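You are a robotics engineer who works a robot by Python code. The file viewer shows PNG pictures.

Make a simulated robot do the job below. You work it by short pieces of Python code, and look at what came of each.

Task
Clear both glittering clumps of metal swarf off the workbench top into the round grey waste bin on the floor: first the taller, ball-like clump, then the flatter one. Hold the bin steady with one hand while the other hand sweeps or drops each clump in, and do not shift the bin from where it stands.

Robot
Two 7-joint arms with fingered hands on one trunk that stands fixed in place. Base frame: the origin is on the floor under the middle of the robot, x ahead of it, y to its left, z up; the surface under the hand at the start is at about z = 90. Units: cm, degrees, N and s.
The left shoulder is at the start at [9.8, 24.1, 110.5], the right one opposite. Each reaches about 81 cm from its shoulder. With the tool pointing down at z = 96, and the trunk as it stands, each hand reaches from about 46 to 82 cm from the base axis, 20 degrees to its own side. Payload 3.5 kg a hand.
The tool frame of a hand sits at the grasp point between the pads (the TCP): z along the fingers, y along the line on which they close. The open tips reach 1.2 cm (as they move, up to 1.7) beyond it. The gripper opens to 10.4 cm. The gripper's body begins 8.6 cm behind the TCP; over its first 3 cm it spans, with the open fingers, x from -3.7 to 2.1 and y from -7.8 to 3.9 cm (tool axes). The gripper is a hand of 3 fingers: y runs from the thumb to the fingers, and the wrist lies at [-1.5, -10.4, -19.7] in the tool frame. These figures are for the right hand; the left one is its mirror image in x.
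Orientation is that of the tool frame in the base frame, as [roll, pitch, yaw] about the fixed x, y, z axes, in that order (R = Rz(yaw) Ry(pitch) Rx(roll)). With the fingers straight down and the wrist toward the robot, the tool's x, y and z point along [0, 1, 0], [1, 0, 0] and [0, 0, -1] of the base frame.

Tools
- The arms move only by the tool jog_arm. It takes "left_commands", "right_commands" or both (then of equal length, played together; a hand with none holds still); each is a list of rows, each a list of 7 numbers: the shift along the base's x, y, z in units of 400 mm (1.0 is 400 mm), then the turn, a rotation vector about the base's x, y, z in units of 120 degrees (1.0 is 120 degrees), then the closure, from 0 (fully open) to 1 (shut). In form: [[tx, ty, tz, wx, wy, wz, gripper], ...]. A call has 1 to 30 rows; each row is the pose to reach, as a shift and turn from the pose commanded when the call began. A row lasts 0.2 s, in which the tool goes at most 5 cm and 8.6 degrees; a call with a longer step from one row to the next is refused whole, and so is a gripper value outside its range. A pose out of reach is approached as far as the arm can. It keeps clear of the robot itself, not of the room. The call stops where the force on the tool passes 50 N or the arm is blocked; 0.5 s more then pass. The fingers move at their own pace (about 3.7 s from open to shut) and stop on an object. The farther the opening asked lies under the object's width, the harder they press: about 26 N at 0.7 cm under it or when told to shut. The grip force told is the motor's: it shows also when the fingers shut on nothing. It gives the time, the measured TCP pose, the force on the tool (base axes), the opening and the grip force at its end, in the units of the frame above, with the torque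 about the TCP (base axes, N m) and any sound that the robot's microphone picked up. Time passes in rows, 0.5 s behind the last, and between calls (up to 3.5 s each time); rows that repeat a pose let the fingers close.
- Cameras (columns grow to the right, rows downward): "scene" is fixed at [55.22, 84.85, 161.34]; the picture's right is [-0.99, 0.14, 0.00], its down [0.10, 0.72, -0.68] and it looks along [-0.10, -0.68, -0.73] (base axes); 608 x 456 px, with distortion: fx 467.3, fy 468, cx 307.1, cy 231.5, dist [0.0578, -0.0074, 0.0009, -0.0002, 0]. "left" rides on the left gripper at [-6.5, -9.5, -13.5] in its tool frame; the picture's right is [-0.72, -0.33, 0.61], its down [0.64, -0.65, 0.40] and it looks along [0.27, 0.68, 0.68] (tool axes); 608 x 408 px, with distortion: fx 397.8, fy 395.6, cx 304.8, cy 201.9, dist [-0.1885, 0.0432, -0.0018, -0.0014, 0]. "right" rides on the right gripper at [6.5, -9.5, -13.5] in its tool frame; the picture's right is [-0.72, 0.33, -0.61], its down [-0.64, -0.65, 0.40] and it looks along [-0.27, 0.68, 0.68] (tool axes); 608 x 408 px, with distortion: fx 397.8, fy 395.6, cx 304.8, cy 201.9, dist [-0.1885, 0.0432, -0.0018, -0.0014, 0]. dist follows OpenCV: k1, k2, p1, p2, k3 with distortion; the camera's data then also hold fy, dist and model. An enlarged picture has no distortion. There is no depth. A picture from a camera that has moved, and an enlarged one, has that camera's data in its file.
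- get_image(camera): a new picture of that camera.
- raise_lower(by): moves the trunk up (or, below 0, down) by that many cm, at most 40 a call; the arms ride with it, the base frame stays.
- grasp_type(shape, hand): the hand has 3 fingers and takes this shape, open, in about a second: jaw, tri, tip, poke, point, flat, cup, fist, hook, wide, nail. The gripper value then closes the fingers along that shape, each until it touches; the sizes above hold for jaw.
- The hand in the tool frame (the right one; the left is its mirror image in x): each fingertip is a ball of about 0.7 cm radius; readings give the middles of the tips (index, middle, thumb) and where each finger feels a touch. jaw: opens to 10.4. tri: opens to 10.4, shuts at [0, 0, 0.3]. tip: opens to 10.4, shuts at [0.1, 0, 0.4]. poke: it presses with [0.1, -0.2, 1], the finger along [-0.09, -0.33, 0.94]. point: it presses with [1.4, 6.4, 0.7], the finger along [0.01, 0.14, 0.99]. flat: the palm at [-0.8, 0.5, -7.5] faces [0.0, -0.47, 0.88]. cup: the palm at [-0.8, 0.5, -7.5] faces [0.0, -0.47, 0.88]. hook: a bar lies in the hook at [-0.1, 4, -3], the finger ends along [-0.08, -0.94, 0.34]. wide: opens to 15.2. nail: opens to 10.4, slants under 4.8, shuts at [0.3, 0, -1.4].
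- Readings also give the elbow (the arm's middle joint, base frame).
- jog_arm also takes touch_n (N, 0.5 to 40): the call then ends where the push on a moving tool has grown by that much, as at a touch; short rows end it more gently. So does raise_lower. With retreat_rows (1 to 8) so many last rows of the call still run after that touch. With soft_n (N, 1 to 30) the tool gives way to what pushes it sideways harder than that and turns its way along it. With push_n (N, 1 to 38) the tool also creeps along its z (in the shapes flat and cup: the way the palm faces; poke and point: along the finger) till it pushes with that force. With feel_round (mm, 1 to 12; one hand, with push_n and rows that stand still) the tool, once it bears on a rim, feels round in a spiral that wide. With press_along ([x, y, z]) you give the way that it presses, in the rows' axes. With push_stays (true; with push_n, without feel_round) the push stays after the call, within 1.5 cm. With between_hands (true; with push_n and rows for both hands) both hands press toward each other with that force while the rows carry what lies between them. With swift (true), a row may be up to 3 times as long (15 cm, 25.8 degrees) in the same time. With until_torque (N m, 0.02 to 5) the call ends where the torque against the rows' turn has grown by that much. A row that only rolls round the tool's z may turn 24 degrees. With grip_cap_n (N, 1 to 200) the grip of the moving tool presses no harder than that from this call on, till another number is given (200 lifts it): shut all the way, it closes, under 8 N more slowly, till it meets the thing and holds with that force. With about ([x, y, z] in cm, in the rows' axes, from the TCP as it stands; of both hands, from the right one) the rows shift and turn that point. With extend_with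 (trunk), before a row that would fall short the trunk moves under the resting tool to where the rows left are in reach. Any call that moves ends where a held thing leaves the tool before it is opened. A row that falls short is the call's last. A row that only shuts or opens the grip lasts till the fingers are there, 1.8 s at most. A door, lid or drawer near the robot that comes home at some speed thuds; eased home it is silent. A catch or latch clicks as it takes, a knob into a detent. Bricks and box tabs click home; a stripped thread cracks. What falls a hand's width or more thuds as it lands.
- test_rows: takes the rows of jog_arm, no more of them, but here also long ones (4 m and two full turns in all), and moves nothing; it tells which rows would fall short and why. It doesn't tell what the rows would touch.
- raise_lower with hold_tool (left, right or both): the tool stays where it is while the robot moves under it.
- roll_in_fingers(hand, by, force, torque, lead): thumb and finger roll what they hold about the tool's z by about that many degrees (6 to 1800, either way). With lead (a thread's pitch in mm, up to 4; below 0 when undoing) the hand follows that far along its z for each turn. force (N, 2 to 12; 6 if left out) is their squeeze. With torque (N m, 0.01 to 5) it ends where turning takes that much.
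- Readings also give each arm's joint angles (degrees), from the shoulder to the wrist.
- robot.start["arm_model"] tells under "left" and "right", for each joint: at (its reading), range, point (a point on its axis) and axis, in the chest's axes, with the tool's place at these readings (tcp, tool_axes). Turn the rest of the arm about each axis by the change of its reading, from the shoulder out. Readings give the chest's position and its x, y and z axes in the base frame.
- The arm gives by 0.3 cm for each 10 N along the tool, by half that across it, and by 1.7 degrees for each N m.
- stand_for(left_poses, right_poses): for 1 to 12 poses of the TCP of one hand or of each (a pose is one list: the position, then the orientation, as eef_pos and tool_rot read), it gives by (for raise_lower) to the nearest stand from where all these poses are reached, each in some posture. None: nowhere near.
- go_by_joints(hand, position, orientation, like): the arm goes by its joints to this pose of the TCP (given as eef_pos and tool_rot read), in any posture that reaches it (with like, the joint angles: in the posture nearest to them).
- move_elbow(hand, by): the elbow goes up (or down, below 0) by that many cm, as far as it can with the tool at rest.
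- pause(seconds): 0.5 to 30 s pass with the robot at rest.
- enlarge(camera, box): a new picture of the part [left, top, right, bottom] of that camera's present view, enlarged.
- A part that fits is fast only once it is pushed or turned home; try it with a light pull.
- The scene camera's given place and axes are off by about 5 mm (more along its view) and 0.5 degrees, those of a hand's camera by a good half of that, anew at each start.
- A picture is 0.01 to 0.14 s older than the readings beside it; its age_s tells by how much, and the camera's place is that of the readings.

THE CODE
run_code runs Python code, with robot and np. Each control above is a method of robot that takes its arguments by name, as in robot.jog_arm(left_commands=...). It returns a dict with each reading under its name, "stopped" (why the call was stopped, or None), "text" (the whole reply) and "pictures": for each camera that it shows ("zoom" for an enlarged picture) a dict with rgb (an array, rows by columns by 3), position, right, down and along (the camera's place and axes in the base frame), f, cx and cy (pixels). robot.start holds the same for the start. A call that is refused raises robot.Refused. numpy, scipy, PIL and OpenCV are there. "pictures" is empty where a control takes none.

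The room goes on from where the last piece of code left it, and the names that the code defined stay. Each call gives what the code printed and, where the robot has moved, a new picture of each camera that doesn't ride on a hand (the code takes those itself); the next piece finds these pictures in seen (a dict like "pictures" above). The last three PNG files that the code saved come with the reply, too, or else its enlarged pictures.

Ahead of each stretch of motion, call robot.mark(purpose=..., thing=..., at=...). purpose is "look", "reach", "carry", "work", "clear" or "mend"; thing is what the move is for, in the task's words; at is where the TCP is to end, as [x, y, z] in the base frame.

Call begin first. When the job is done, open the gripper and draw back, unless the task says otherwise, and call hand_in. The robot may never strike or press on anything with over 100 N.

Request:
begin()

```text
The code runs in /workdir/runs/start0.
time_s: 0.0
left_eef_pos: [39.79, 40.44, 121.23]
left_tool_rot: [-180.0, 0.0, 90.0]
left_ft_force: [-0.4, -0.6, 0.2]
left_torque: [-0.01, 0.0, -0.01]
left_width: 10.35
left_finger_force: 0.1
left_shape: jaw
left_fingertips: [[-0.59, 5.78, 0.25], [1.17, 5.93, 0.42], [-0.04, -5.88, 0.2]]
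left_joint angles: [135.2, 73.7, -60.2, 103.5, 95.1, -115.2, 30.6]
left_elbow: [18.19, 52.3, 117.67]
right_eef_pos: [51.01, 1.73, 114.02]
right_tool_rot: [-180.0, 0.0, 90.1]
right_ft_force: [0.5, -0.1, -0.4]
right_torque: [-0.02, -0.03, 0.0]
right_width: 10.39
right_finger_force: 0.0
right_shape: jaw
right_fingertips: [[0.55, 5.8, 0.28], [-1.09, 5.97, 0.38], [0.0, -5.94, 0.21]]
right_joint angles: [125.1, 7.8, -71.6, 88.6, -105.3, 105.6, -103.6]
right_elbow: [37.4, -25.41, 122.89]
trunk travel left (down, up): [-20.3, 55.1]
chest position: [7.87, 0.01, 110.93]
chest axes: [[0.9759, 0.0, -0.2182], [0.0, 1.0, 0.0], [0.2182, 0.0, 0.9759]]
at 0 s; pictures: scene
```

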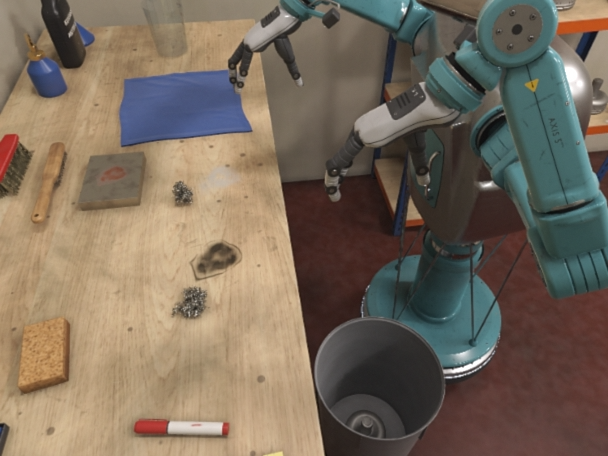

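```python
from PIL import Image
import cv2, json
s=robot.start
print({k:(v if k not in('pictures','text') else None) for k,v in s.items()})
P={}
for c in ['scene','left','right']:
    r=robot.get_image(camera=c)
    p=r['pictures'][c]; P[c]=p
    print(c,{k:v for k,v in p.items() if k!='rgb'})
    im=Image.fromarray(np.array(p['rgb']).astype('uint8')); im.resize((im.width*2,im.height*2),Image.LANCZOS).save(c+'.png')
```

```text
{'stopped': None, 'text': None, 'time_s': 0.0, 'left_eef_pos': [39.79, 40.44, 121.23], 'left_tool_rot': [-180.0, 0.0, 90.0], 'left_ft_force': [-0.4, -0.6, 0.2], 'left_torque': [-0.01, 0.0, -0.01], 'left_width': 10.35, 'left_finger_force': 0.1, 'left_shape': 'jaw', 'left_fingertips': [[-0.59, 5.78, 0.25], [1.17, 5.93, 0.42], [-0.04, -5.88, 0.2]], 'left_joint angles': [135.2, 73.7, -60.2, 103.5, 95.1, -115.2, 30.6], 'left_elbow': [18.19, 52.3, 117.67], 'right_eef_pos': [51.01, 1.73, 114.02], 'right_tool_rot': [-180.0, 0.0, 90.1], 'right_ft_force': [0.5, -0.1, -0.4], 'right_torque': [-0.02, -0.03, 0.0], 'right_width': 10.39, 'right_finger_force': 0.0, 'right_shape': 'jaw', 'right_fingertips': [[0.55, 5.8, 0.28], [-1.09, 5.97, 0.38], [0.0, -5.94, 0.21]], 'right_joint angles': [125.1, 7.8, -71.6, 88.6, -105.3, 105.6, -103.6], 'right_elbow': [37.4, -25.41, 122.89], 'trunk travel left (down, up)': [-20.3, 55.1], 'chest position': [7.87, 0.01, 110.93], 'chest axes': [[0.9759, 0.0, -0.2182], [0.0, 1.0, 0.0], [0.2182, 0.0, 0.9759]], 'pictures': None, 'arm_model': {'left': {'at': [135.2, 73.71, -60.15, 103.54, 95.11, -115.17, 30.64], 'range': [[-66.0, 170.0], [-23.0, 147.0], [-147.0, 147.0], [2.0, 144.0], [-164.0, 164.0], [-115.0, 115.0], [-172.0, 172.0]], 'point': [[2.0, 17.35, 0.0], [2.0, 24.05, 0.0], [3.79, 32.74, 1.8], [8.63, 52.3, 8.71], [10.95, 50.71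, 17.64], [14.37, 41.98, 34.08], [18.56, 41.98, 30.52]], 'axis': [[0.0, -1.0, 0.0], [-0.7096, 0.0, 0.7046], [-0.1976, -0.9599, -0.199], [0.9521, -0.1396, -0.2722], [-0.1807, 0.4613, -0.8686], [-0.3307, -0.8603, -0.3881], [-0.7615, 0.0003, 0.6482]], 'slides': [False, False, False, False, False, False, False], 'tcp': [28.87, 40.46, 17.11], 'tool_axes': [[0.0004, 1.0, -0.0001], [0.9759, -0.0003, 0.2181], [0.2181, -0.0001, -0.9759]]}, 'right': {'at': [125.14, 7.76, -71.56, 88.62, -105.28, 105.56, -103.58], 'range': [[-66.0, 170.0], [-23.0, 147.0], [-147.0, 147.0], [2.0, 144.0], [-164.0, 164.0], [-115.0, 115.0], [-172.0, 172.0]], 'point': [[2.0, -17.35, 0.0], [2.0, -24.05, 0.0], [9.33, -25.27, 5.16], [26.22, -25.42, 18.16], [28.03, -17.53, 22.85], [26.94, 0.19, 29.4], [31.13, 0.19, 25.84]], 'axis': [[0.0, -1.0, 0.0], [0.5756, 0.0, -0.8178], [0.8103, -0.135, 0.5703], [-0.5809, -0.3134, 0.7512], [-0.0578, 0.9364, 0.3461], [-0.6301, 0.2347, -0.7402], [0.7615, 0.0, -0.6482]], 'slides': [False, False, False, False, False, False, False], 'tcp': [41.43, 1.7, 12.43], 'tool_axes': [[0.0, 1.0, 0.0], [0.9759, 0.0, 0.2181], [0.2181, 0.0, -0.9759]]}}}
scene {'position': array([ 55.22,  84.85, 161.34]), 'right': array([-0.9898,  0.1426,  0.    ]), 'down': array([ 0.1039,  0.7213, -0.6848]), 'along': array([-0.0976, -0.6778, -0.7287]), 'f': 467.3, 'cx': 307.1, 'cy': 231.5, 'fy': 468.0, 'dist': array([ 0.0578, -0.0074,  0.0009, -0.0002,  0.    ]), 'model': 'radial', 'age_s': 0.023}
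left {'position': array([ 30.37,  33.96, 134.74]), 'right': array([-0.3262, -0.7188, -0.614 ]), 'down': array([-0.6532,  0.6409, -0.4033]), 'along': array([ 0.6834,  0.2694, -0.6786]), 'f': 397.8, 'cx': 304.8, 'cy': 201.9, 'fy': 395.6, 'dist': array([-0.1885,  0.0432, -0.0018, -0.0014,  0.    ]), 'model': 'radial', 'age_s': 0.022}
right {'position': array([ 41.62,   8.14, 127.49]), 'right': array([ 0.3269, -0.7188,  0.6135]), 'down': array([-0.6521, -0.6415, -0.4041]), 'along': array([ 0.684 , -0.268 , -0.6785]), 'f': 397.8, 'cx': 304.8, 'cy': 201.9, 'fy': 395.6, 'dist': array([-0.1885,  0.0432, -0.0018, -0.0014,  0.    ]), 'model': 'radial', 'age_s': 0.03}
at 0 s; pictures: scene.png, left.png, right.png
```

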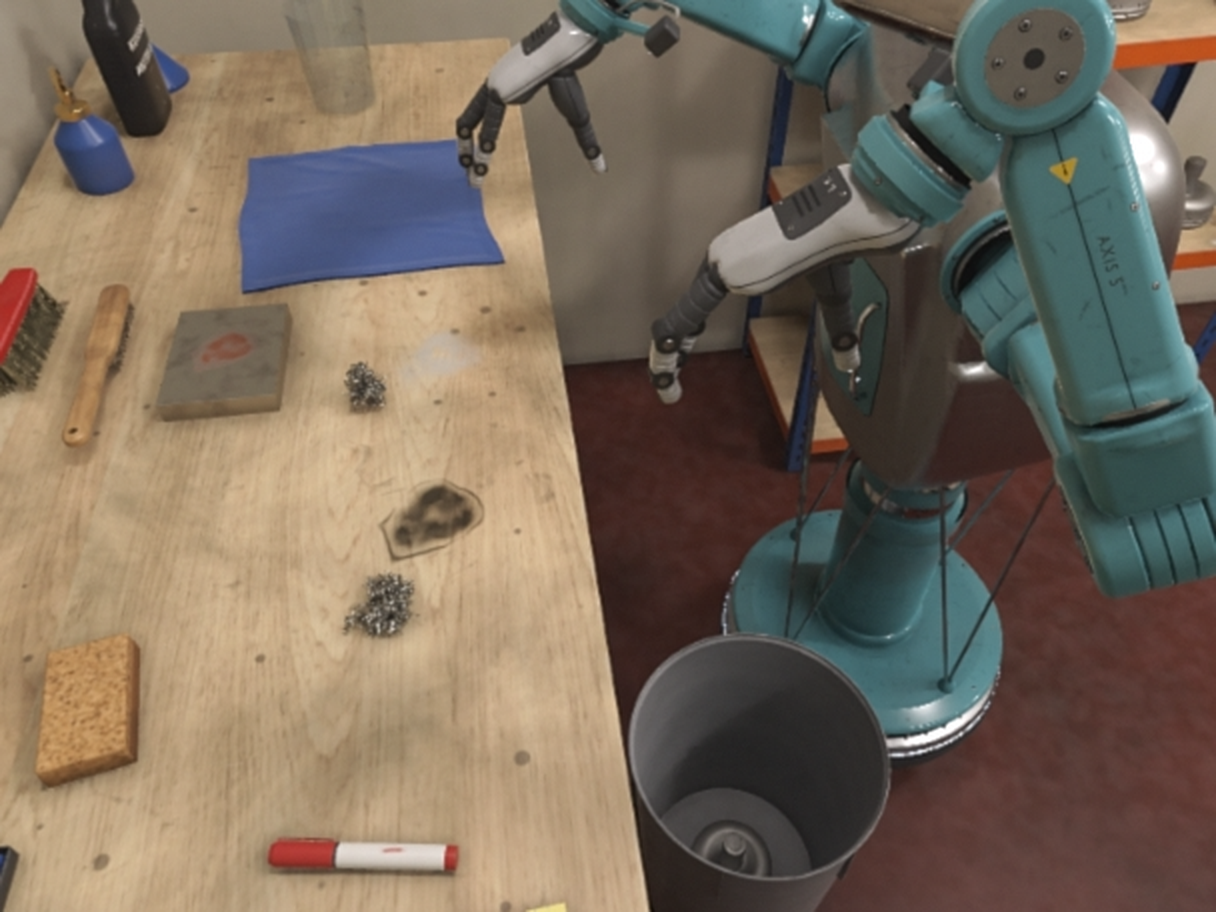

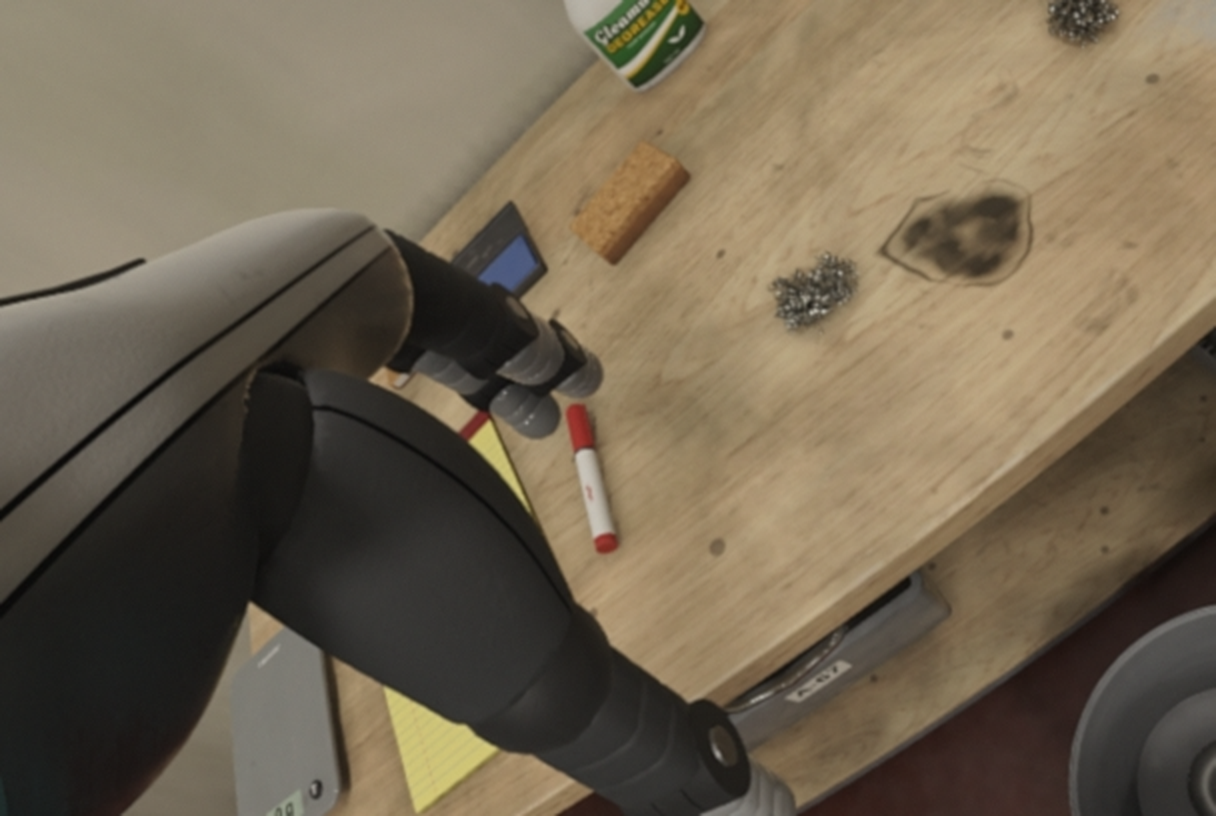

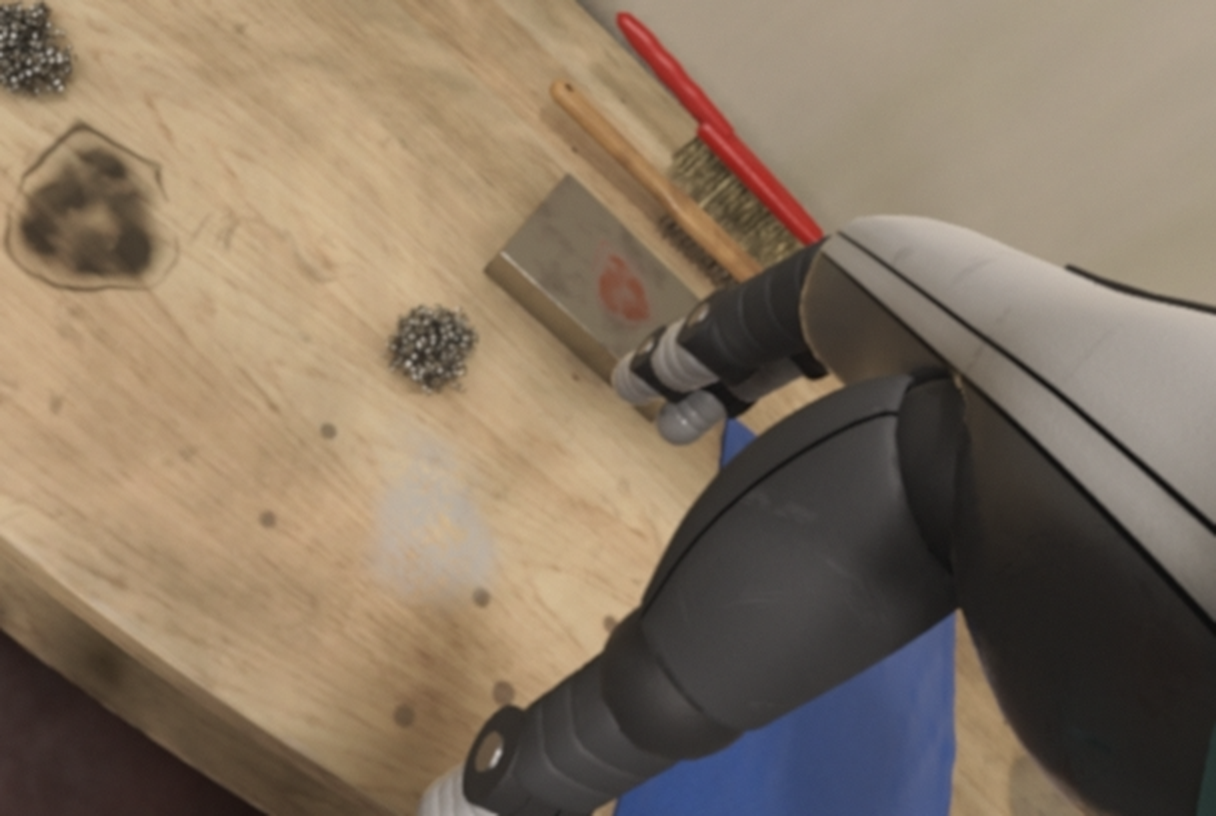

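```python
def zoom(c,box,name=None):
    r=robot.enlarge(camera=c,box=box); p=r['pictures']['zoom']
    if name: Image.fromarray(np.array(p['rgb']).astype('uint8')).save(name)
    return p
def ray(p,u,v):
    fy=p.get('fy',p['f'])
    K=np.array([[p['f'],0,p['cx']],[0,fy,p['cy']],[0,0,1.]])
    d=p.get('dist',None)
    if d is None: x,y=(u-p['cx'])/p['f'],(v-p['cy'])/fy
    else:
        x,y=cv2.undistortPointsIter(np.array([[[u,v]]],float),K,np.array(d,float),None,None,(3,100,1e-9))[0,0]
    w=x*np.array(p['right'])+y*np.array(p['down'])+np.array(p['along'])
    return np.array(p['position'],float),w/np.linalg.norm(w)
def onz(p,u,v,z):
    o,w=ray(p,u,v); return o+w*(z-o[2])/w[2]
def tri(*obs):
    A=np.zeros((3,3));b=np.zeros(3);R=[]
    for p,u,v in obs:
        o,w=ray(p,u,v);M=np.eye(3)-np.outer(w,w);A+=M;b+=M@o;R.append((o,M))
    x=np.linalg.solve(A,b)
    return x,[round(float(np.linalg.norm(M@(x-o))),2) for o,M in R]
def proj(p,X):
    X=np.atleast_2d(X)-np.array(p['position'])
    c=np.stack([X@np.array(p['right']),X@np.array(p['down']),X@np.array(p['along'])],1)
    K=np.array([[p['f'],0,p['cx']],[0,p.get('fy',p['f']),p['cy']],[0,0,1.]])
    d=p.get('dist',None); d=np.zeros(5) if d is None else np.array(d,float)
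    return cv2.projectPoints(c,np.zeros(3),np.zeros(3),K,d)[0][:,0]
np.set_printoptions(precision=2,suppress=True)
Z1=zoom('scene',[142,164,222,224],'a.png');Z2=zoom('scene',[150,273,230,333],'b.png');Z3=zoom('scene',[290,306,490,456],'c.png')
print({k:v for k,v in Z1.items() if k!='rgb'},Z1['rgb'].shape)
print(tri((P['scene'],182.5,193),(P['left'],541,7),(P['right'],216,174)))
print(tri((P['scene'],191,302),(P['left'],407,146),(P['right'],13,24)))
print('stain',tri((P['scene'],521.5/2,758/2),(P['left'],717/2,547/2)))
```

```text
{'position': array([ 55.22,  84.85, 161.34]), 'right': array([-0.99,  0.14,  0.  ]), 'down': array([ 0.1 ,  0.72, -0.68]), 'along': array([-0.1 , -0.68, -0.73]), 'f': 3555.7, 'cx': 1250.5, 'cy': 511.6, 'age_s': 0.023} (454, 608, 3)
(array([71.22,  5.47, 92.08]), [0.28, 0.27, 0.08])
(array([69.18, 33.37, 90.76]), [0.17, 0.1, 0.09])
stain (array([57.86, 49.47, 90.1 ]), [0.24, 0.24])
at 0 s; pictures: a.png, b.png, c.png
```

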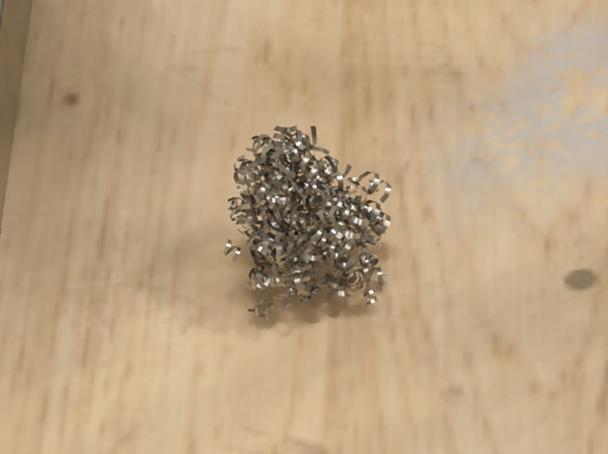

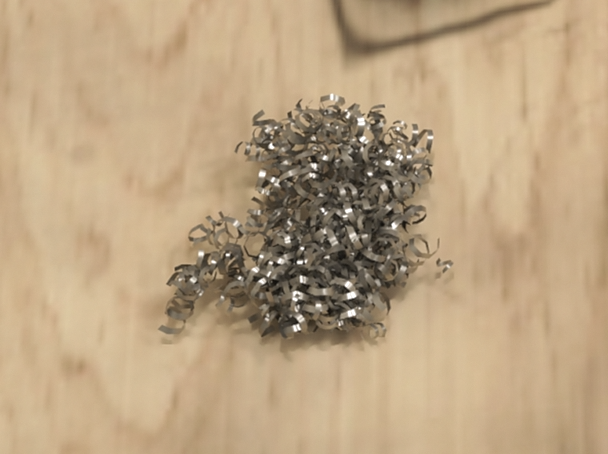

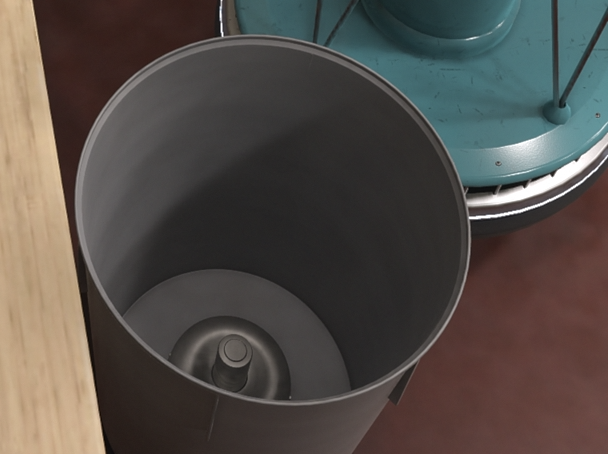

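```python
Z4=zoom('left',[448,288,608,408],'a.png');Z5=zoom('right',[166,136,266,211],'b.png');Z6=zoom('left',[357,109,457,184],'c.png')
print(Z4['rgb'].shape)
```

```text
(410, 608, 3)
at 0 s; pictures: a.png, b.png, c.png
```

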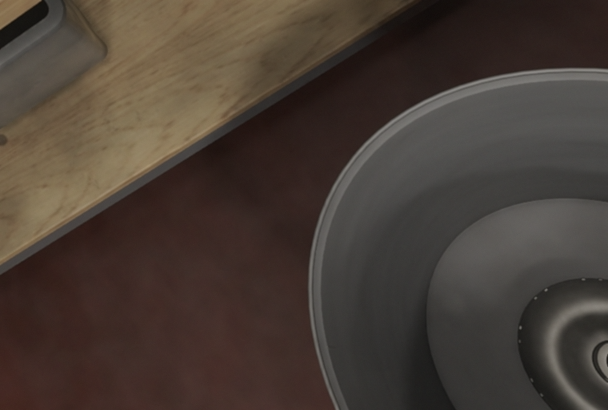

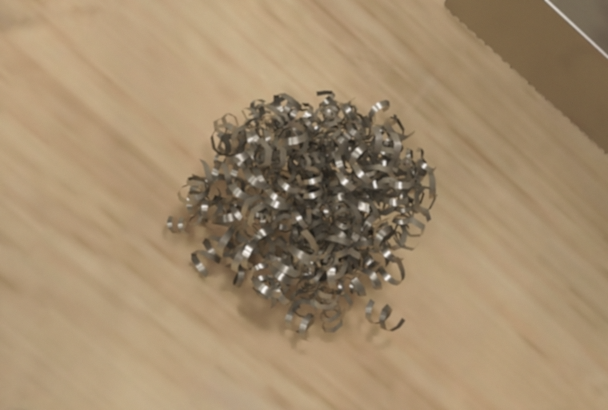

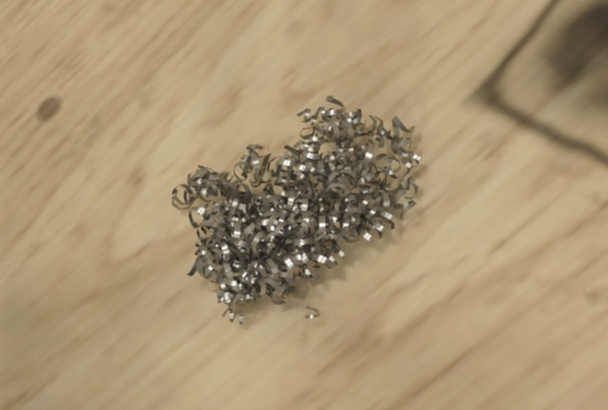

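```python
from scipy.optimize import least_squares
rs=[(76,200),(90,134),(140,72),(200,42),(255,35),(320,46),(390,84),(440,140),(466,205),(469,250),(455,310),(420,358),(360,392),(290,404),(220,394),(160,363),(110,308),(84,255)]
rl=[(309,280),(318,225),(345,165),(390,121),(450,88),(510,73),(570,68),(605,70),(313,335),(333,405)]
for z in [40,50,55,60,65,70,75,80]:
    a=np.array([onz(Z3,u,v,z) for u,v in rs]); b=np.array([onz(Z4,u,v,z) for u,v in rl])
    f=least_squares(lambda q:np.hypot(a[:,0]-q[0],a[:,1]-q[1])-q[2],[30,30,13]); q=f.x
    g=least_squares(lambda q:np.hypot(b[:,0]-q[0],b[:,1]-q[1])-q[2],[30,30,13])
    print(z,q,np.abs(f.fun).max().round(2),g.x,(np.hypot(b[:,0]-q[0],b[:,1]-q[1])-q[2]))
def res(q):
    a=np.array([onz(Z3,u,v,q[3]) for u,v in rs]+[onz(Z4,u,v,q[3]) for u,v in rl]);return np.hypot(a[:,0]-q[0],a[:,1]-q[1])-q[2]
f=least_squares(res,[30,30,13,60]);print(f.x,f.fun)
for uv in [(255,20),(280,180),(300,300),(323,450)]: print(onz(P['scene'],*uv,90))
print('A',tri((Z1,308,222),(Z5,312,205)))
print('B',tri((Z2,330,222),(Z6,297,205)))
print('B outline scene',[onz(Z2,u,v,91)[:2] for u,v in [(245,135),(330,100),(430,135),(425,215),(440,265),(385,325),(290,335),(235,300),(165,335),(175,270),(215,215),(255,200)]])
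print('B outline left',[onz(Z6,u,v,91)[:2] for u,v in [(175,195),(205,170),(255,148),(305,115),(330,100),(400,120),(418,160),(410,205),(370,240),(300,285),(235,315),(195,270)]])
print('A outline right',[onz(Z5,u,v,92)[:2] for u,v in [(180,195),(215,125),(280,95),(380,105),(435,180),(400,275),(325,320),(200,270)]])
print('A outline scene',[onz(Z1,u,v,92)[:2] for u,v in [(232,210),(240,165),(290,128),(390,185),(385,280),(320,305),(255,300)]])
print('block',[onz(P['scene'],u/2,v/2,90)[:2] for u,v in [(163,421),(280,410),(291,318)]])
```

```text
40 [26.96 27.53 17.77] 0.2 [28.69 29.72 17.97] [2.95 2.82 2.67 2.22 1.75 1.21 0.72 0.37 2.96 2.89]
50 [29.29 32.25 16.3 ] 0.18 [28.87 30.17 16.07] [-2.05 -1.77 -1.17 -0.68 -0.08  0.31  0.66  0.78 -2.23 -2.29]
55 [30.45 34.62 15.57] 0.17 [28.96 30.39 15.12] [-4.48 -3.87 -2.74 -1.67 -0.47  0.4   1.15  1.47 -4.81 -4.87]
60 [31.62 36.98 14.84] 0.16 [29.05 30.62 14.18] [-6.78 -5.69 -3.89 -2.17 -0.39  0.91  2.    2.49 -7.38 -7.43]
65 [32.78 39.34 14.11] 0.16 [29.14 30.84 13.23] [-8.73 -6.92 -4.36 -2.04  0.23  1.87  3.21  3.84 -9.88 -9.92]
70 [33.95 41.7  13.37] 0.15 [29.22 31.06 12.28] [ -9.53  -6.98  -3.88  -1.17   1.4    3.25   4.76   5.46 -11.82 -11.8 ]
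75 [35.11 44.06 12.64] 0.14 [29.31 31.29 11.33] [-7.88 -5.48 -2.4   0.4   3.06  5.01  6.59  7.34 -9.6  -9.53]
80 [36.28 46.43 11.91] 0.13 [29.4  31.51 10.38] [-4.66 -2.8  -0.09  2.56  5.15  7.08  8.66  9.43 -5.71 -5.66]
[28.45 30.19 16.98 45.83] [-0.32 -0.31 -0.27 -0.11 -0.03  0.01 -0.   -0.02 -0.    0.    0.13  0.14
 -0.04 -0.05  0.1   0.09 -0.2  -0.25 -0.08 -0.02  0.18  0.21  0.32  0.3
  0.3   0.23 -0.13 -0.16]
[ 49.32 -86.7   90.  ]
[49.58  1.28 90.  ]
[49.42 35.39 90.  ]
[49.55 61.58 90.  ]
A (array([71.21,  5.44, 92.26]), [0.07, 0.07])
B (array([68.74, 33.51, 91.06]), [0.33, 0.33])
B outline scene [array([70.61, 30.92]), array([68.59, 30.15]), array([66.17, 31.56]), array([66.28, 33.91]), array([65.93, 35.39]), array([67.19, 36.89]), array([69.37, 36.85]), array([70.67, 35.69]), array([72.24, 36.44]), array([72.1 , 34.65]), array([71.23, 33.2 ]), array([70.31, 32.89])]
B outline left [array([72.46, 35.6 ]), array([72.42, 34.53]), array([71.77, 33.12]), array([71.46, 31.55]), array([71.27, 30.8 ]), array([69.04, 29.9 ]), array([67.57, 30.3 ]), array([66.58, 31.23]), array([66.55, 32.55]), array([66.92, 34.64]), array([67.59, 36.43]), array([69.78, 36.5 ])]
A outline right [array([69.27,  7.64]), array([71.29,  8.05]), array([73.13,  7.44]), array([74.87,  5.65]), array([74.24,  3.66]), array([71.44,  3.05]), array([69.18,  3.76]), array([68.12,  6.38])]
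A outline scene [array([73.53,  4.22]), array([73.4 ,  2.24]), array([72.01,  0.76]), array([69.01,  3.77]), array([69.06,  7.87]), array([70.86,  8.65]), array([72.69,  8.18])]
block [array([92.97,  5.37]), array([80.84,  5.35]), array([ 81.08, -11.02])]
at 0 s; pictures: none, as the robot has not moved
```

```python
from scipy.spatial.transform import Rotation as Ro, Slerp
C=np.array([28.45,30.2]);RB=17.0;ZR=45.8
def Rdown(head,tilt=0,side=0):
    # head: heading of tool y in the base plane; tilt>0: fingertips lean toward tool y
    R=Ro.from_euler('xyz',[180,0,90+head],degrees=True)
    return R*Ro.from_euler('x',-tilt,degrees=True)*Ro.from_euler('y',side,degrees=True)
def pose(p,R): return [float(x) for x in p]+[float(x) for x in R.as_euler('xyz',degrees=True)]
def rim(phi,z=43.5,r=RB-0.3): return np.array([C[0]+r*np.cos(np.radians(phi)),C[1]+r*np.sin(np.radians(phi)),z])
print(Rdown(0).as_matrix(),Rdown(0,20).as_matrix())
A=np.array([71.3,5.45,91.5]);B=np.array([68.8,33.4,91.3])
def sf(**k):
    try:
        r=robot.stand_for(**k);return r['text']
    except Exception as e: return 'ERR '+str(e)
for phi in [-45,-60,-75,-90,-105,-120]:
    print('R',phi,sf(right_poses=[pose(rim(phi),Rdown(phi+180))]))
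for phi in [90,120,135,150,180]:
    print('L',phi,sf(left_poses=[pose(rim(phi),Rdown(phi+180))]))
print(sf(left_poses=[pose(A,Rdown(0)),pose(B,Rdown(0))]))
print(sf(right_poses=[pose(A,Rdown(0))]))
for h in [0,20,40]: print(h,sf(right_poses=[pose(B,Rdown(h))]))
Z7=zoom('scene',[330,390,410,450],'a.png')
```

```text
[[ 0.  1.  0.]
 [ 1. -0. -0.]
 [ 0.  0. -1.]] [[ 0.    0.94  0.34]
 [ 1.   -0.   -0.  ]
 [-0.    0.34 -0.94]]
R -45 by: -20.0
R -60 by: -20.0
R -75 by: -20.0
R -90 by: -20.0
R -105 by: -10.0
R -120 by: None
L 90 by: -20.0
L 120 by: -20.0
L 135 by: -10.0
L 150 by: -10.0
L 180 by: -10.0
by: -20.0
by: -20.0
0 by: None
20 by: None
40 by: None
at 0 s; pictures: scene, a.png
```

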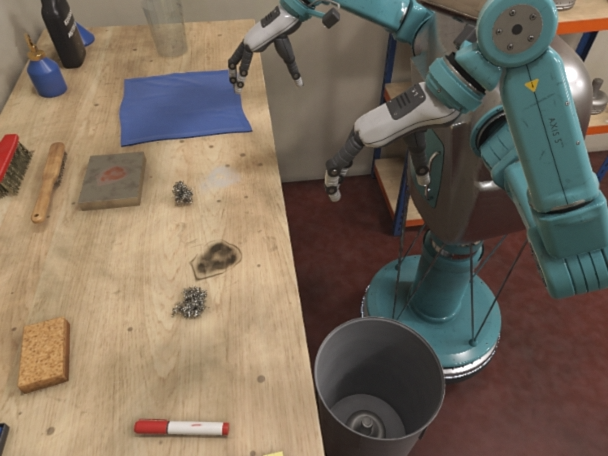

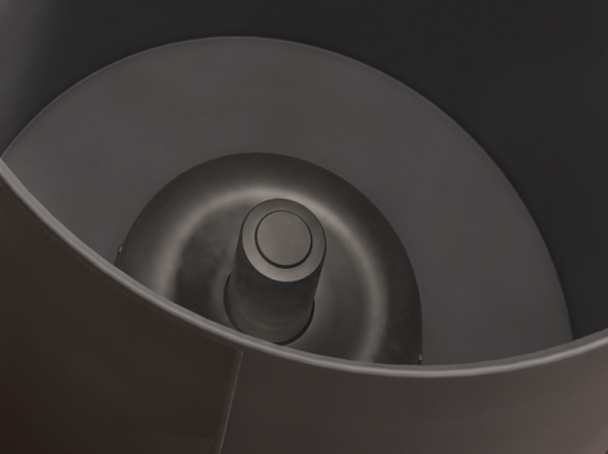

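```python
AM=s['arm_model']
def fk(side,q,chest):
    m=AM[side];cp,cR=chest
    R=np.eye(3);t=np.zeros(3);pts=[]
    for i in range(7):
        p=np.array(m['point'][i]);a=np.array(m['axis'][i]);a=a/np.linalg.norm(a)
        pts.append(R@p+t)
        Ri=Ro.from_rotvec(a*np.radians(q[i]-m['at'][i])).as_matrix()
        t=R@(p-Ri@p)+t;R=R@Ri
    tcp=R@np.array(m['tcp'])+t;TR=R@np.array(m['tool_axes']).T
    return cp+cR@tcp,cR@TR,np.array([cp+cR@p for p in pts])
def chest_of(r): return np.array(r['chest position']),np.array(r['chest axes']).T
ch0=chest_of(s)
for sd in ['left','right']: print(fk(sd,s[sd+'_joint angles'],ch0))
def ik(side,p,R,chest,q0,w=0.002):
    lo,hi=np.array(AM[side]['range']).T
    q0=np.clip(q0,lo+.5,hi-.5)
    def f(q):
        t,TR,_=fk(side,q,chest)
        return np.r_[t-p,30*(Ro.from_matrix(TR)*R.inv()).as_rotvec(),w*(q-q0)]
    r=least_squares(f,q0,bounds=(lo,hi));return r.x,np.linalg.norm(r.fun[:6])
for nm,X in [('A',A),('B',B)]:
  for h in [-30,-15,0,15]:
    print(nm,h,[sf(left_poses=[pose(X,Rdown(h,t))]) for t in [0,10,20,30]], ik('left',X,Rdown(h),ch0,np.array(s['left_joint angles'])))
for phi in [-60,-75,-90,-100,-110]:
    print('R',phi,[sf(right_poses=[pose(rim(phi),Rdown(phi+180,t))]) for t in [-20,-10,0,10,20]])
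```

```text
(array([ 39.78,  40.49, 121.31]), array([[ 0.,  1., -0.],
       [ 1., -0.,  0.],
       [ 0., -0., -1.]]), array([[  9.82,  17.36, 110.49],
       [  9.82,  24.06, 110.49],
       [ 11.96,  32.75, 111.86],
       [ 18.2 ,  52.31, 117.55],
       [ 22.42,  50.72, 125.75],
       [ 29.36,  42.  , 141.05],
       [ 32.67,  42.  , 136.65]]))
(array([ 51.05,   1.65, 113.98]), array([[ 0.,  1., -0.],
       [ 1., -0., -0.],
       [-0., -0., -1.]]), array([[  9.82, -17.34, 110.49],
       [  9.82, -24.04, 110.49],
       [ 18.1 , -25.27, 113.92],
       [ 37.43, -25.43, 122.91],
       [ 40.23, -17.54, 127.09],
       [ 40.63,   0.18, 133.71],
       [ 43.93,   0.17, 129.32]]))
A -30 ['by: -20.0', 'by: -20.0', 'by: -10.0', 'by: 0.0'] (array([ 98.23,  11.93, -78.14,  52.65,  73.12, -59.63,  11.25]), np.float64(0.002210262176646979))
A -15 ['by: -20.0', 'by: -10.0', 'by: -10.0', 'by: 0.0'] (array([ 99.46,  11.37, -81.66,  56.83,  63.47, -63.03,  33.94]), np.float64(0.0017020150351856756))
A 0 ['by: -20.0', 'by: 0.0', 'by: 0.0', 'by: 0.0'] (array([100.72,   8.43, -84.37,  56.51,  56.98, -69.19,  52.35]), np.float64(0.0016831632472616598))
A 15 ['by: -20.0', 'by: 0.0', 'by: 0.0', 'by: 0.0'] (array([102.11,   3.45, -87.07,  51.63,  54.2 , -75.85,  66.83]), np.float64(0.002021547333998406))
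B -30 ['by: -20.0', 'by: -20.0', 'by: -10.0', 'by: -10.0'] (array([ 92.85,  44.79, -69.11,  60.  ,  88.29, -63.18, -18.94]), np.float64(0.0017756762500195818))
B -15 ['by: -20.0', 'by: -10.0', 'by: 0.0', 'by: 0.0'] (array([ 94.59,  47.51, -74.57,  68.9 ,  77.91, -60.01,   5.9 ]), np.float64(0.0011092546029782967))
B 0 ['by: -10.0', 'by: 0.0', 'by: 0.0', 'by: 0.0'] (array([ 96.05,  47.61, -77.89,  74.26,  66.57, -62.71,  29.24]), np.float64(0.0008225124226603306))
B 15 ['by: -10.0', 'by: 0.0', 'by: 0.0', 'by: 0.0'] (array([ 97.15,  45.61, -79.88,  76.35,  57.68, -69.44,  48.98]), np.float64(0.0008241072940234125))
R -60 ['by: -20.0', 'by: -20.0', 'by: -20.0', 'by: -20.0', 'by: -20.0']
R -75 ['by: -20.0', 'by: -20.0', 'by: -20.0', 'by: -20.0', 'by: -20.0']
R -90 ['by: -20.0', 'by: -20.0', 'by: -20.0', 'by: -20.0', 'by: -20.0']
R -100 ['by: -20.0', 'by: -20.0', 'by: -20.0', 'by: None', 'by: None']
R -110 ['by: -20.0', 'by: -10.0', 'by: None', 'by: None', 'by: None']
at 0 s; pictures: scene
```

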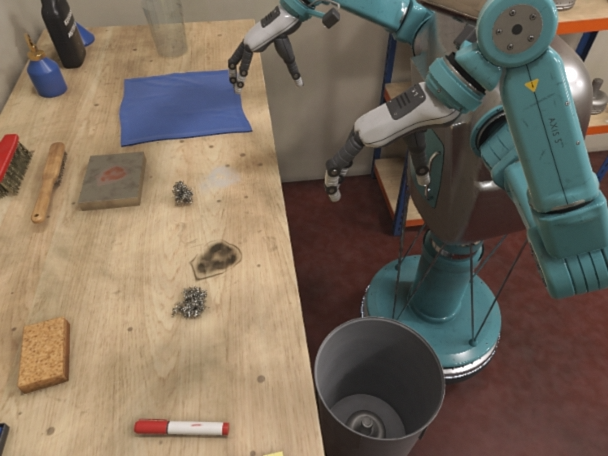

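```python
import time
t0=time.time()
def by_for(W,R):
    p=W-R.apply([1.5,-10.4,-19.7])
    t=sf(left_poses=[pose(p,R)]).split(':')[1].strip()
    return t
for ang in [-90,-60,-30,0]:
    d=np.array([np.cos(np.radians(ang)),0,np.sin(np.radians(ang))]);R=Rdown(0,ang+90-28)
    out=[]
    for r in range(50,92,3):
        out.append((r,by_for(np.array([9.8,30,110.5])+r*d,R)))
        if out[-1][1]=='None':break
    print(ang,out,time.time()-t0)
```

```text
-90 [(50, '-10.0'), (53, '-10.0'), (56, '-10.0'), (59, '-20.0'), (62, '-20.0'), (65, '-20.0'), (68, '-20.0'), (71, '-20.0'), (74, '-20.0'), (77, 'None')] 0.45647192001342773
-60 [(50, '-10.0'), (53, '-10.0'), (56, '-10.0'), (59, '-20.0'), (62, '-20.0'), (65, '-20.0'), (68, '-20.0'), (71, '-20.0'), (74, '-20.0'), (77, '-20.0'), (80, 'None')] 0.9649174213409424
-30 [(50, '-10.0'), (53, '-10.0'), (56, '-20.0'), (59, '-20.0'), (62, '-20.0'), (65, '-20.0'), (68, '-20.0'), (71, '-20.0'), (74, 'None')] 1.3770031929016113
0 [(50, '-20.0'), (53, '-20.0'), (56, '-20.0'), (59, '-20.0'), (62, 'None')] 1.6065657138824463
at 0 s; pictures: scene
```

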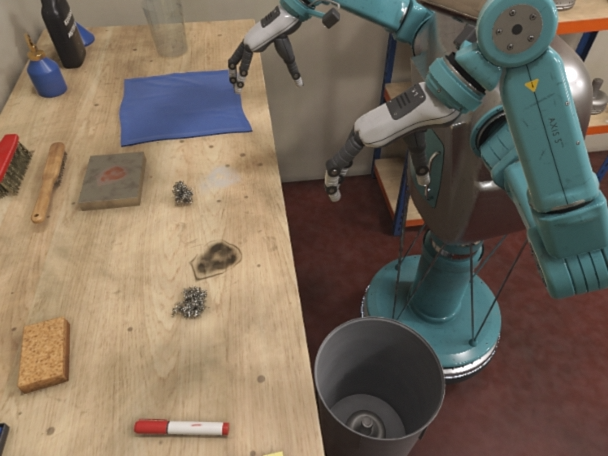

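```python
pts=[]
for ang in [-110,-90,-70,-50,-30,-15]:
    d=np.array([np.cos(np.radians(ang)),0,np.sin(np.radians(ang))]);R=Rdown(0,ang+90-28)
    lo,hi=55,95
    for _ in range(8):
        m=(lo+hi)/2
        if by_for(np.array([9.8,30,110.5])+m*d,R)=='None':hi=m
        else: lo=m
    pts.append((np.array([9.8,30,110.5])+lo*d)[[0,2]])
pts=np.array(pts);print(pts)
f=least_squares(lambda q:np.hypot(pts[:,0]-q[0],pts[:,1]-q[1])-q[2],[20,90,55]);print(f.x,f.fun)
for phi in [-60,-75,-90]:
    print(phi,sf(right_poses=[pose(rim(phi),Rdown(phi+180))]*3,left_poses=[pose(A,Rdown(0)),pose(B,Rdown(0)),pose([31,35,52],Rdown(0))]))
for z in [45,50,55,60,70,80,95]:
    print(z,[(h,sf(right_poses=[pose(rim(-75),Rdown(105))],left_poses=[pose([31,35,z],Rdown(h))])) for h in [-90,-60,-30,0]])
```

```text
[[-13.82  45.6 ]
 [  9.8   35.66]
 [ 36.25  37.82]
 [ 58.71  52.21]
 [ 71.5   74.88]
 [ 73.64  93.39]]
[18.68 89.97 55.02] [-0.02  0.02  0.01  0.01 -0.08  0.05]
-60 by: None
-75 by: -10.0
-90 by: -10.0
45 [(-90, 'by: -20.0'), (-60, 'by: -20.0'), (-30, 'by: -20.0'), (0, 'by: -20.0')]
50 [(-90, 'by: -20.0'), (-60, 'by: -20.0'), (-30, 'by: -20.0'), (0, 'by: -20.0')]
55 [(-90, 'by: -20.0'), (-60, 'by: -20.0'), (-30, 'by: -20.0'), (0, 'by: -10.0')]
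60 [(-90, 'by: -20.0'), (-60, 'by: -20.0'), (-30, 'by: -10.0'), (0, 'by: -10.0')]
70 [(-90, 'by: -20.0'), (-60, 'by: -10.0'), (-30, 'by: None'), (0, 'by: None')]
80 [(-90, 'by: -20.0'), (-60, 'by: -20.0'), (-30, 'by: None'), (0, 'by: None')]
95 [(-90, 'by: -20.0'), (-60, 'by: -20.0'), (-30, 'by: -20.0'), (0, 'by: -20.0')]
at 0 s; pictures: scene
```

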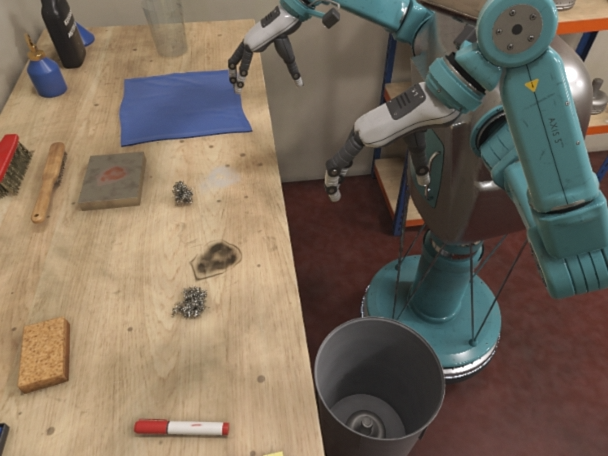

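```python
robot.mark(purpose="reach",thing="round grey waste bin",at=[51,1.7,100])
r=robot.raise_lower(by=-14);print(r['text']);last=r
```

```text
time_s: 2.4
left_eef_pos: [41.17, 40.44, 106.46]
left_tool_rot: [-178.5, 0.0, 89.9]
left_ft_force: [0.8, -0.4, -1.3]
left_torque: [0.0, 0.04, 0.01]
left_width: 10.35
left_finger_force: 0.1
left_shape: jaw
left_fingertips: [[-0.59, 5.78, 0.25], [1.17, 5.93, 0.42], [-0.04, -5.88, 0.2]]
left_joint angles: [168.9, 79.3, -82.1, 109.0, 103.8, -115.2, 33.0]
left_elbow: [20.1, 53.16, 103.3]
right_eef_pos: [51.0, 1.84, 99.99]
right_tool_rot: [179.9, 0.0, 90.1]
right_ft_force: [-0.1, -0.2, -0.5]
right_torque: [-0.01, 0.05, -0.01]
right_width: 10.38
right_finger_force: 0.0
right_shape: jaw
right_fingertips: [[0.55, 5.8, 0.28], [-1.09, 5.97, 0.38], [0.0, -5.94, 0.21]]
right_joint angles: [139.6, 9.2, -71.2, 99.5, -97.7, 108.3, -92.6]
right_elbow: [42.33, -26.31, 110.61]
trunk travel left (down, up): [-6.3, 69.1]
chest position: [13.95, 0.04, 96.91]
chest axes: [[0.9219, 0.0, -0.3874], [0.0, 1.0, -0.0001], [0.3874, 0.0001, 0.9219]]
the left hand was carried 1.3 cm aside
at 2 s; pictures: scene
```

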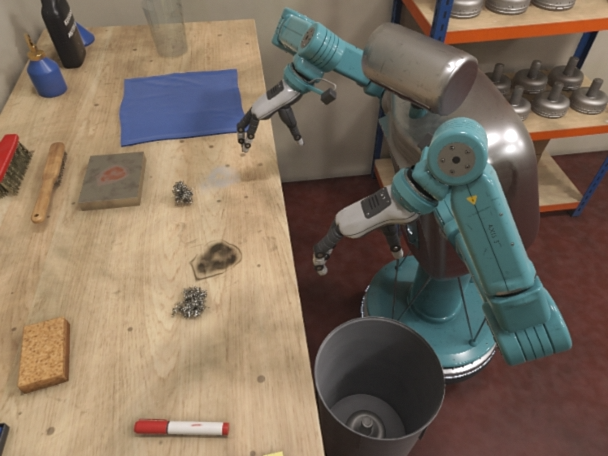

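```python
from scipy.interpolate import PchipInterpolator, CubicSpline
def cur(side,r=None):
    r=r or last
    return np.array(r[side+'_eef_pos']),Ro.from_euler('xyz',r[side+'_tool_rot'],degrees=True)
def path(p0,R0,wps,vs=4.0,ws=7.0,ease=True):
    Ps=np.array([p0]+[np.array(w[0],float) for w in wps]);Rs=[R0]+[w[1] for w in wps]
    V=np.array([(R*R0.inv()).as_rotvec(degrees=True) for R in Rs])
    d=np.maximum(np.linalg.norm(np.diff(Ps,axis=0),axis=1)/vs,np.linalg.norm(np.diff(V,axis=0),axis=1)/ws)+1e-6
    t=np.r_[0,np.cumsum(d)]
    f=PchipInterpolator(t,np.c_[Ps,V]);tt=np.linspace(0,t[-1],600);X=f(tt)
    dd=np.maximum(np.linalg.norm(np.diff(X[:,:3],axis=0),axis=1)/vs,np.linalg.norm(np.diff(X[:,3:],axis=0),axis=1)/ws)
    S=np.r_[0,np.cumsum(dd)]
    n=1
    while True:
        w=np.array([min(1,(i+1)*.4,(n-i)*.35) if ease else 1 for i in range(n)])
        if w.sum()>=S[-1]:break
        n+=1
    X=f(np.interp(np.cumsum(w)/w.sum()*S[-1],S,tt))
    return [(x[:3],Ro.from_rotvec(x[3:],degrees=True)*R0) for x in X]
def rows(p0,R0,pl,g):
    g=np.broadcast_to(g,len(pl))
    return [[*map(float,(p-p0)/40),*map(float,(R*R0.inv()).as_rotvec(degrees=True)/120),float(gi)] for (p,R),gi in zip(pl,g)]
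def sim(side,pl,q=None,ch=None,show=3):
    q=np.array(last[side+'_joint angles'] if q is None else q);ch=ch or chest_of(last)
    for i,(p,R) in enumerate(pl):
        q,e=ik(side,p,R,ch,q);pts=fk(side,q,ch)[2]
        if show and (i%show==0 or i==len(pl)-1):print(i,p.round(0),q.round(0),'el',pts[3].round(0),'wr',pts[5].round(0),round(e,1))
    return q
ch=chest_of(last)
for sd in ['left','right']: print(ik(sd,*cur(sd),ch,np.array(s[sd+'_joint angles'])))
PHI=-85
p0,R0=cur('right')
pl=path(p0,R0,[([41,-8,98],Rdown(40)),([35,-10,85],Rdown(75)),([33,-2,66],Rdown(90)),(rim(PHI,53),Rdown(PHI+180))])
print(len(pl));sim('right',pl,show=2)
print(robot.test_rows(right_commands=rows(p0,R0,pl,0))['text'])
```

```text
(array([ 168.79,   79.26,  -82.1 ,  108.92,  103.71, -115.  ,   32.9 ]), np.float64(0.002612312237123442))
(array([ 134.89,    7.26,  -66.  ,   99.39, -102.22,  113.51,  -93.68]), np.float64(0.0002574054116521589))
23
0 [ 50.   1. 100.] [139.  12. -70. 103. -97. 108. -94.] el [ 42. -27. 110.] wr [ 40.  -1. 120.] 0.0
2 [ 47.  -3. 100.] [ 136.   22.  -64.  116.  -92.  105. -101.] el [ 42. -33. 109.] wr [ 37.  -7. 119.] 0.0
4 [43. -6. 99.] [ 131.   31.  -56.  126.  -86.  101. -112.] el [ 41. -37. 106.] wr [ 35. -13. 119.] 0.0
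6 [40. -8. 98.] [ 126.   37.  -49.  132.  -80.   97. -123.] el [ 40. -40. 104.] wr [ 34. -17. 117.] 0.0
8 [38. -9. 94.] [ 117.   42.  -45.  140.  -77.   91. -135.] el [ 40. -42. 100.] wr [ 33. -19. 113.] 0.0
10 [ 36. -10.  87.] [ 104.   46.  -47.  144.  -78.   84. -152.] el [ 38. -44.  95.] wr [ 36. -20. 108.] 1.8
12 [34. -9. 80.] [  94.   48.  -60.  144.  -88.   74. -168.] el [ 37. -45.  91.] wr [ 38. -18. 100.] 3.5
14 [34. -6. 72.] [  88.   44.  -77.  144. -108.   66. -170.] el [ 38. -43.  87.] wr [ 37. -15.  92.] 2.3
16 [33. -2. 66.] [  79.   37.  -87.  141. -128.   64. -168.] el [ 37. -40.  82.] wr [ 34. -12.  85.] 0.0
18 [32.  4. 60.] [  73.   25.  -93.  129. -137.   61. -170.] el [ 38. -34.  78.] wr [34. -7. 79.] 0.0
20 [31. 10. 55.] [  68.   13.  -96.  115. -142.   58. -171.] el [ 37. -28.  75.] wr [33. -0. 75.] 0.0
22 [30. 14. 53.] [  66.    6.  -97.  106. -143.   56. -172.] el [ 36. -24.  74.] wr [32.  3. 73.] 0.0
right hand would fall short: row 11, 12, 13, 14, 15, 16, 17, 18, 19, 20, 21, 22, 23 (row 11: joint 4 at its end (1 is at the shoulder); short by 3.9 cm and 7.0 degrees; another posture of the arm reaches the last pose; with extend_with the robot looks for a place from which the rows are in reach)
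right fingertips at the last pose, as now bent (base frame): [[28.8, 19.2, 52.7], [30.5, 19.4, 52.6], [30.4, 7.5, 52.8]]
at 2 s; pictures: scene
```

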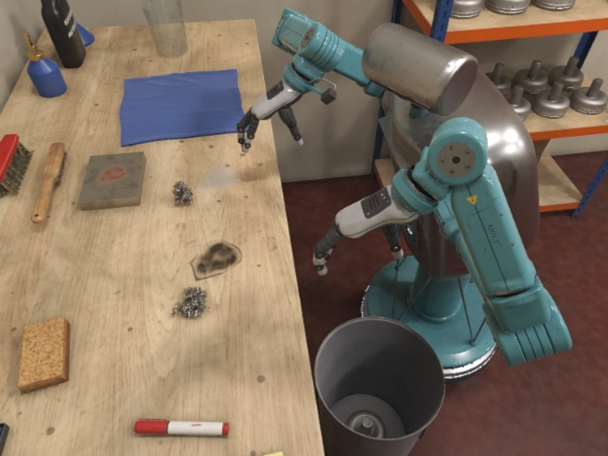

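```python
def postures(side,p,R,ch,q0):
    out=[]
    for q3 in range(-140,21,20):
        lo,hi=np.array(AM[side]['range']).T
        lo=lo-60;hi=hi+60
        def f(q):
            t,TR,_=fk(side,q,ch);return np.r_[t-p,30*(Ro.from_matrix(TR)*R.inv()).as_rotvec(),q[2]-q3]
        r=least_squares(f,q0,bounds=(lo,hi))
        if r.cost<.01: print('  ',r.x.round(0),fk(side,r.x,ch)[2][3].round(0))
for phi in [-80,-90,-100]:
    print(phi);postures('right',rim(phi),Rdown(phi+180),ch,np.array([50,5,-90,80,-140,50,-165.]))
for phi in [-85,-90,-95]:
  pl=path(p0,R0,[([42,1,97],Rdown(40)),([38,2,85],Rdown(70)),([35,6,68],Rdown(80)),(rim(phi,52),Rdown(phi+180)),(rim(phi,43.5),Rdown(phi+180))])
  print(len(pl));
  if phi==-90: sim('right',pl,show=2)
  print(robot.test_rows(right_commands=rows(p0,R0,pl,0))['text'])
```

```text
-80
   [  90.  -14. -140.   84. -158.   16. -123.] [ 42. -15.  83.]
   [  76.   -3. -120.   84. -135.   27. -169.] [ 39. -20.  77.]
   [  61.    3. -100.   84. -135.   40. -192.] [ 34. -23.  72.]
   [  45.    3.  -80.   84. -141.   52. -209.] [ 28. -23.  68.]
   [  29.   -3.  -60.   84. -150.   62. -227.] [ 21. -20.  66.]
-90
   [  87.  -14. -140.   91. -171.   30. -104.] [ 41. -15.  82.]
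   [  71.   -1. -120.   91. -158.   36. -144.] [ 37. -21.  75.]
   [  55.    5. -100.   91. -154.   44. -171.] [ 31. -24.  70.]
   [  38.    5.  -80.   91. -156.   52. -194.] [ 24. -24.  67.]
   [  21.   -1.  -60.   91. -162.   59. -216.] [ 16. -21.  66.]
-100
   [  82.  -15. -140.   94. -174.   44.  -95.] [ 39. -14.  80.]
   [  66.   -1. -120.   94. -171.   47. -129.] [ 35. -21.  73.]
   [  48.    6. -100.   94. -171.   50. -156.] [ 28. -24.  68.]
   [  30.    6.  -80.   94. -172.   53. -180.] [ 20. -24.  66.]
   [  12.   -1.  -60.   94. -175.   55. -205.] [ 12. -21.  66.]
24
right hand would fall short: row 6, 7, 8, 9, 10, 11, 12, 13, 14, 15, 16, 17, 18, 19, 20, 21, 22, 23, 24 (row 6: the arm would meet the robot's body; short by 0.5 cm and 2.0 degrees; another posture of the arm reaches the last pose; with extend_with the robot looks for a place from which the rows are in reach)
right fingertips at the last pose, as now bent (base frame): [[28.8, 19.2, 43.2], [30.5, 19.4, 43.1], [30.4, 7.5, 43.3]]
24
0 [ 50.   2. 100.] [139.  10. -70. 102. -97. 108. -94.] el [ 42. -27. 110.] wr [ 40.  -0. 120.] 0.0
2 [ 47.   1. 100.] [137.  14. -66. 110. -95. 104. -99.] el [ 43. -29. 110.] wr [ 37.  -3. 119.] 0.0
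4 [44.  1. 98.] [ 134.   17.  -62.  118.  -92.  100. -106.] el [ 43. -30. 108.] wr [ 36.  -5. 118.] 0.0
6 [42.  1. 97.] [ 129.   19.  -59.  123.  -91.   95. -115.] el [ 44. -32. 106.] wr [ 35.  -7. 116.] 0.0
8 [40.  1. 93.] [ 122.   21.  -60.  130.  -93.   89. -125.] el [ 44. -33. 102.] wr [ 35.  -8. 112.] 0.0
10 [38.  2. 86.] [ 111.   23.  -65.  136.  -99.   81. -135.] el [ 45. -33.  97.] wr [ 36.  -8. 106.] 0.0
12 [37.  3. 79.] [ 102.   22.  -75.  139. -113.   76. -140.] el [ 44. -33.  91.] wr [36. -7. 98.] 0.0
14 [36.  5. 71.] [  93.   20.  -86.  136. -127.   71. -143.] el [ 43. -32.  86.] wr [35. -6. 91.] 0.0
16 [34.  8. 64.] [  85.   16.  -95.  129. -138.   65. -147.] el [ 42. -30.  82.] wr [34. -3. 84.] 0.0
18 [30. 11. 58.] [  78.    8. -102.  119. -146.   60. -150.] el [ 40. -26.  78.] wr [31.  1. 78.] 0.0
20 [28. 14. 51.] [  71.    4. -108.  106. -151.   52. -153.] el [ 38. -23.  75.] wr [30.  3. 71.] 0.0
22 [28. 14. 45.] [  65.    3. -111.   94. -155.   42. -156.] el [ 36. -23.  73.] wr [30.  3. 65.] 0.0
23 [28. 14. 44.] [  64.    3. -111.   91. -155.   39. -157.] el [ 35. -23.  73.] wr [30.  3. 63.] 0.0
right hand would fall short: row 6, 7, 8, 9, 10, 11, 12, 13, 14, 15, 16, 17, 18, 19, 20, 21, 22, 23, 24 (row 6: the arm would meet the robot's body; short by 0.6 cm and 3.0 degrees; another posture of the arm reaches the last pose; with extend_with the robot looks for a place from which the rows are in reach)
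right fingertips at the last pose, as now bent (base frame): [[27.9, 19.2, 43.2], [29.6, 19.3, 43.1], [28.4, 7.5, 43.3]]
24
right hand would fall short: row 6, 7, 8, 9, 10, 11, 12, 13, 14, 15, 16, 17, 18, 19, 20, 21, 22, 23, 24 (row 6: the arm would meet the robot's body; short by 0.6 cm and 3.0 degrees; another posture of the arm reaches the last pose; with extend_with the robot looks for a place from which the rows are in reach)
right fingertips at the last pose, as now bent (base frame): [[26.9, 19.3, 43.2], [28.6, 19.2, 43.1], [26.5, 7.5, 43.3]]
at 2 s; pictures: scene
```

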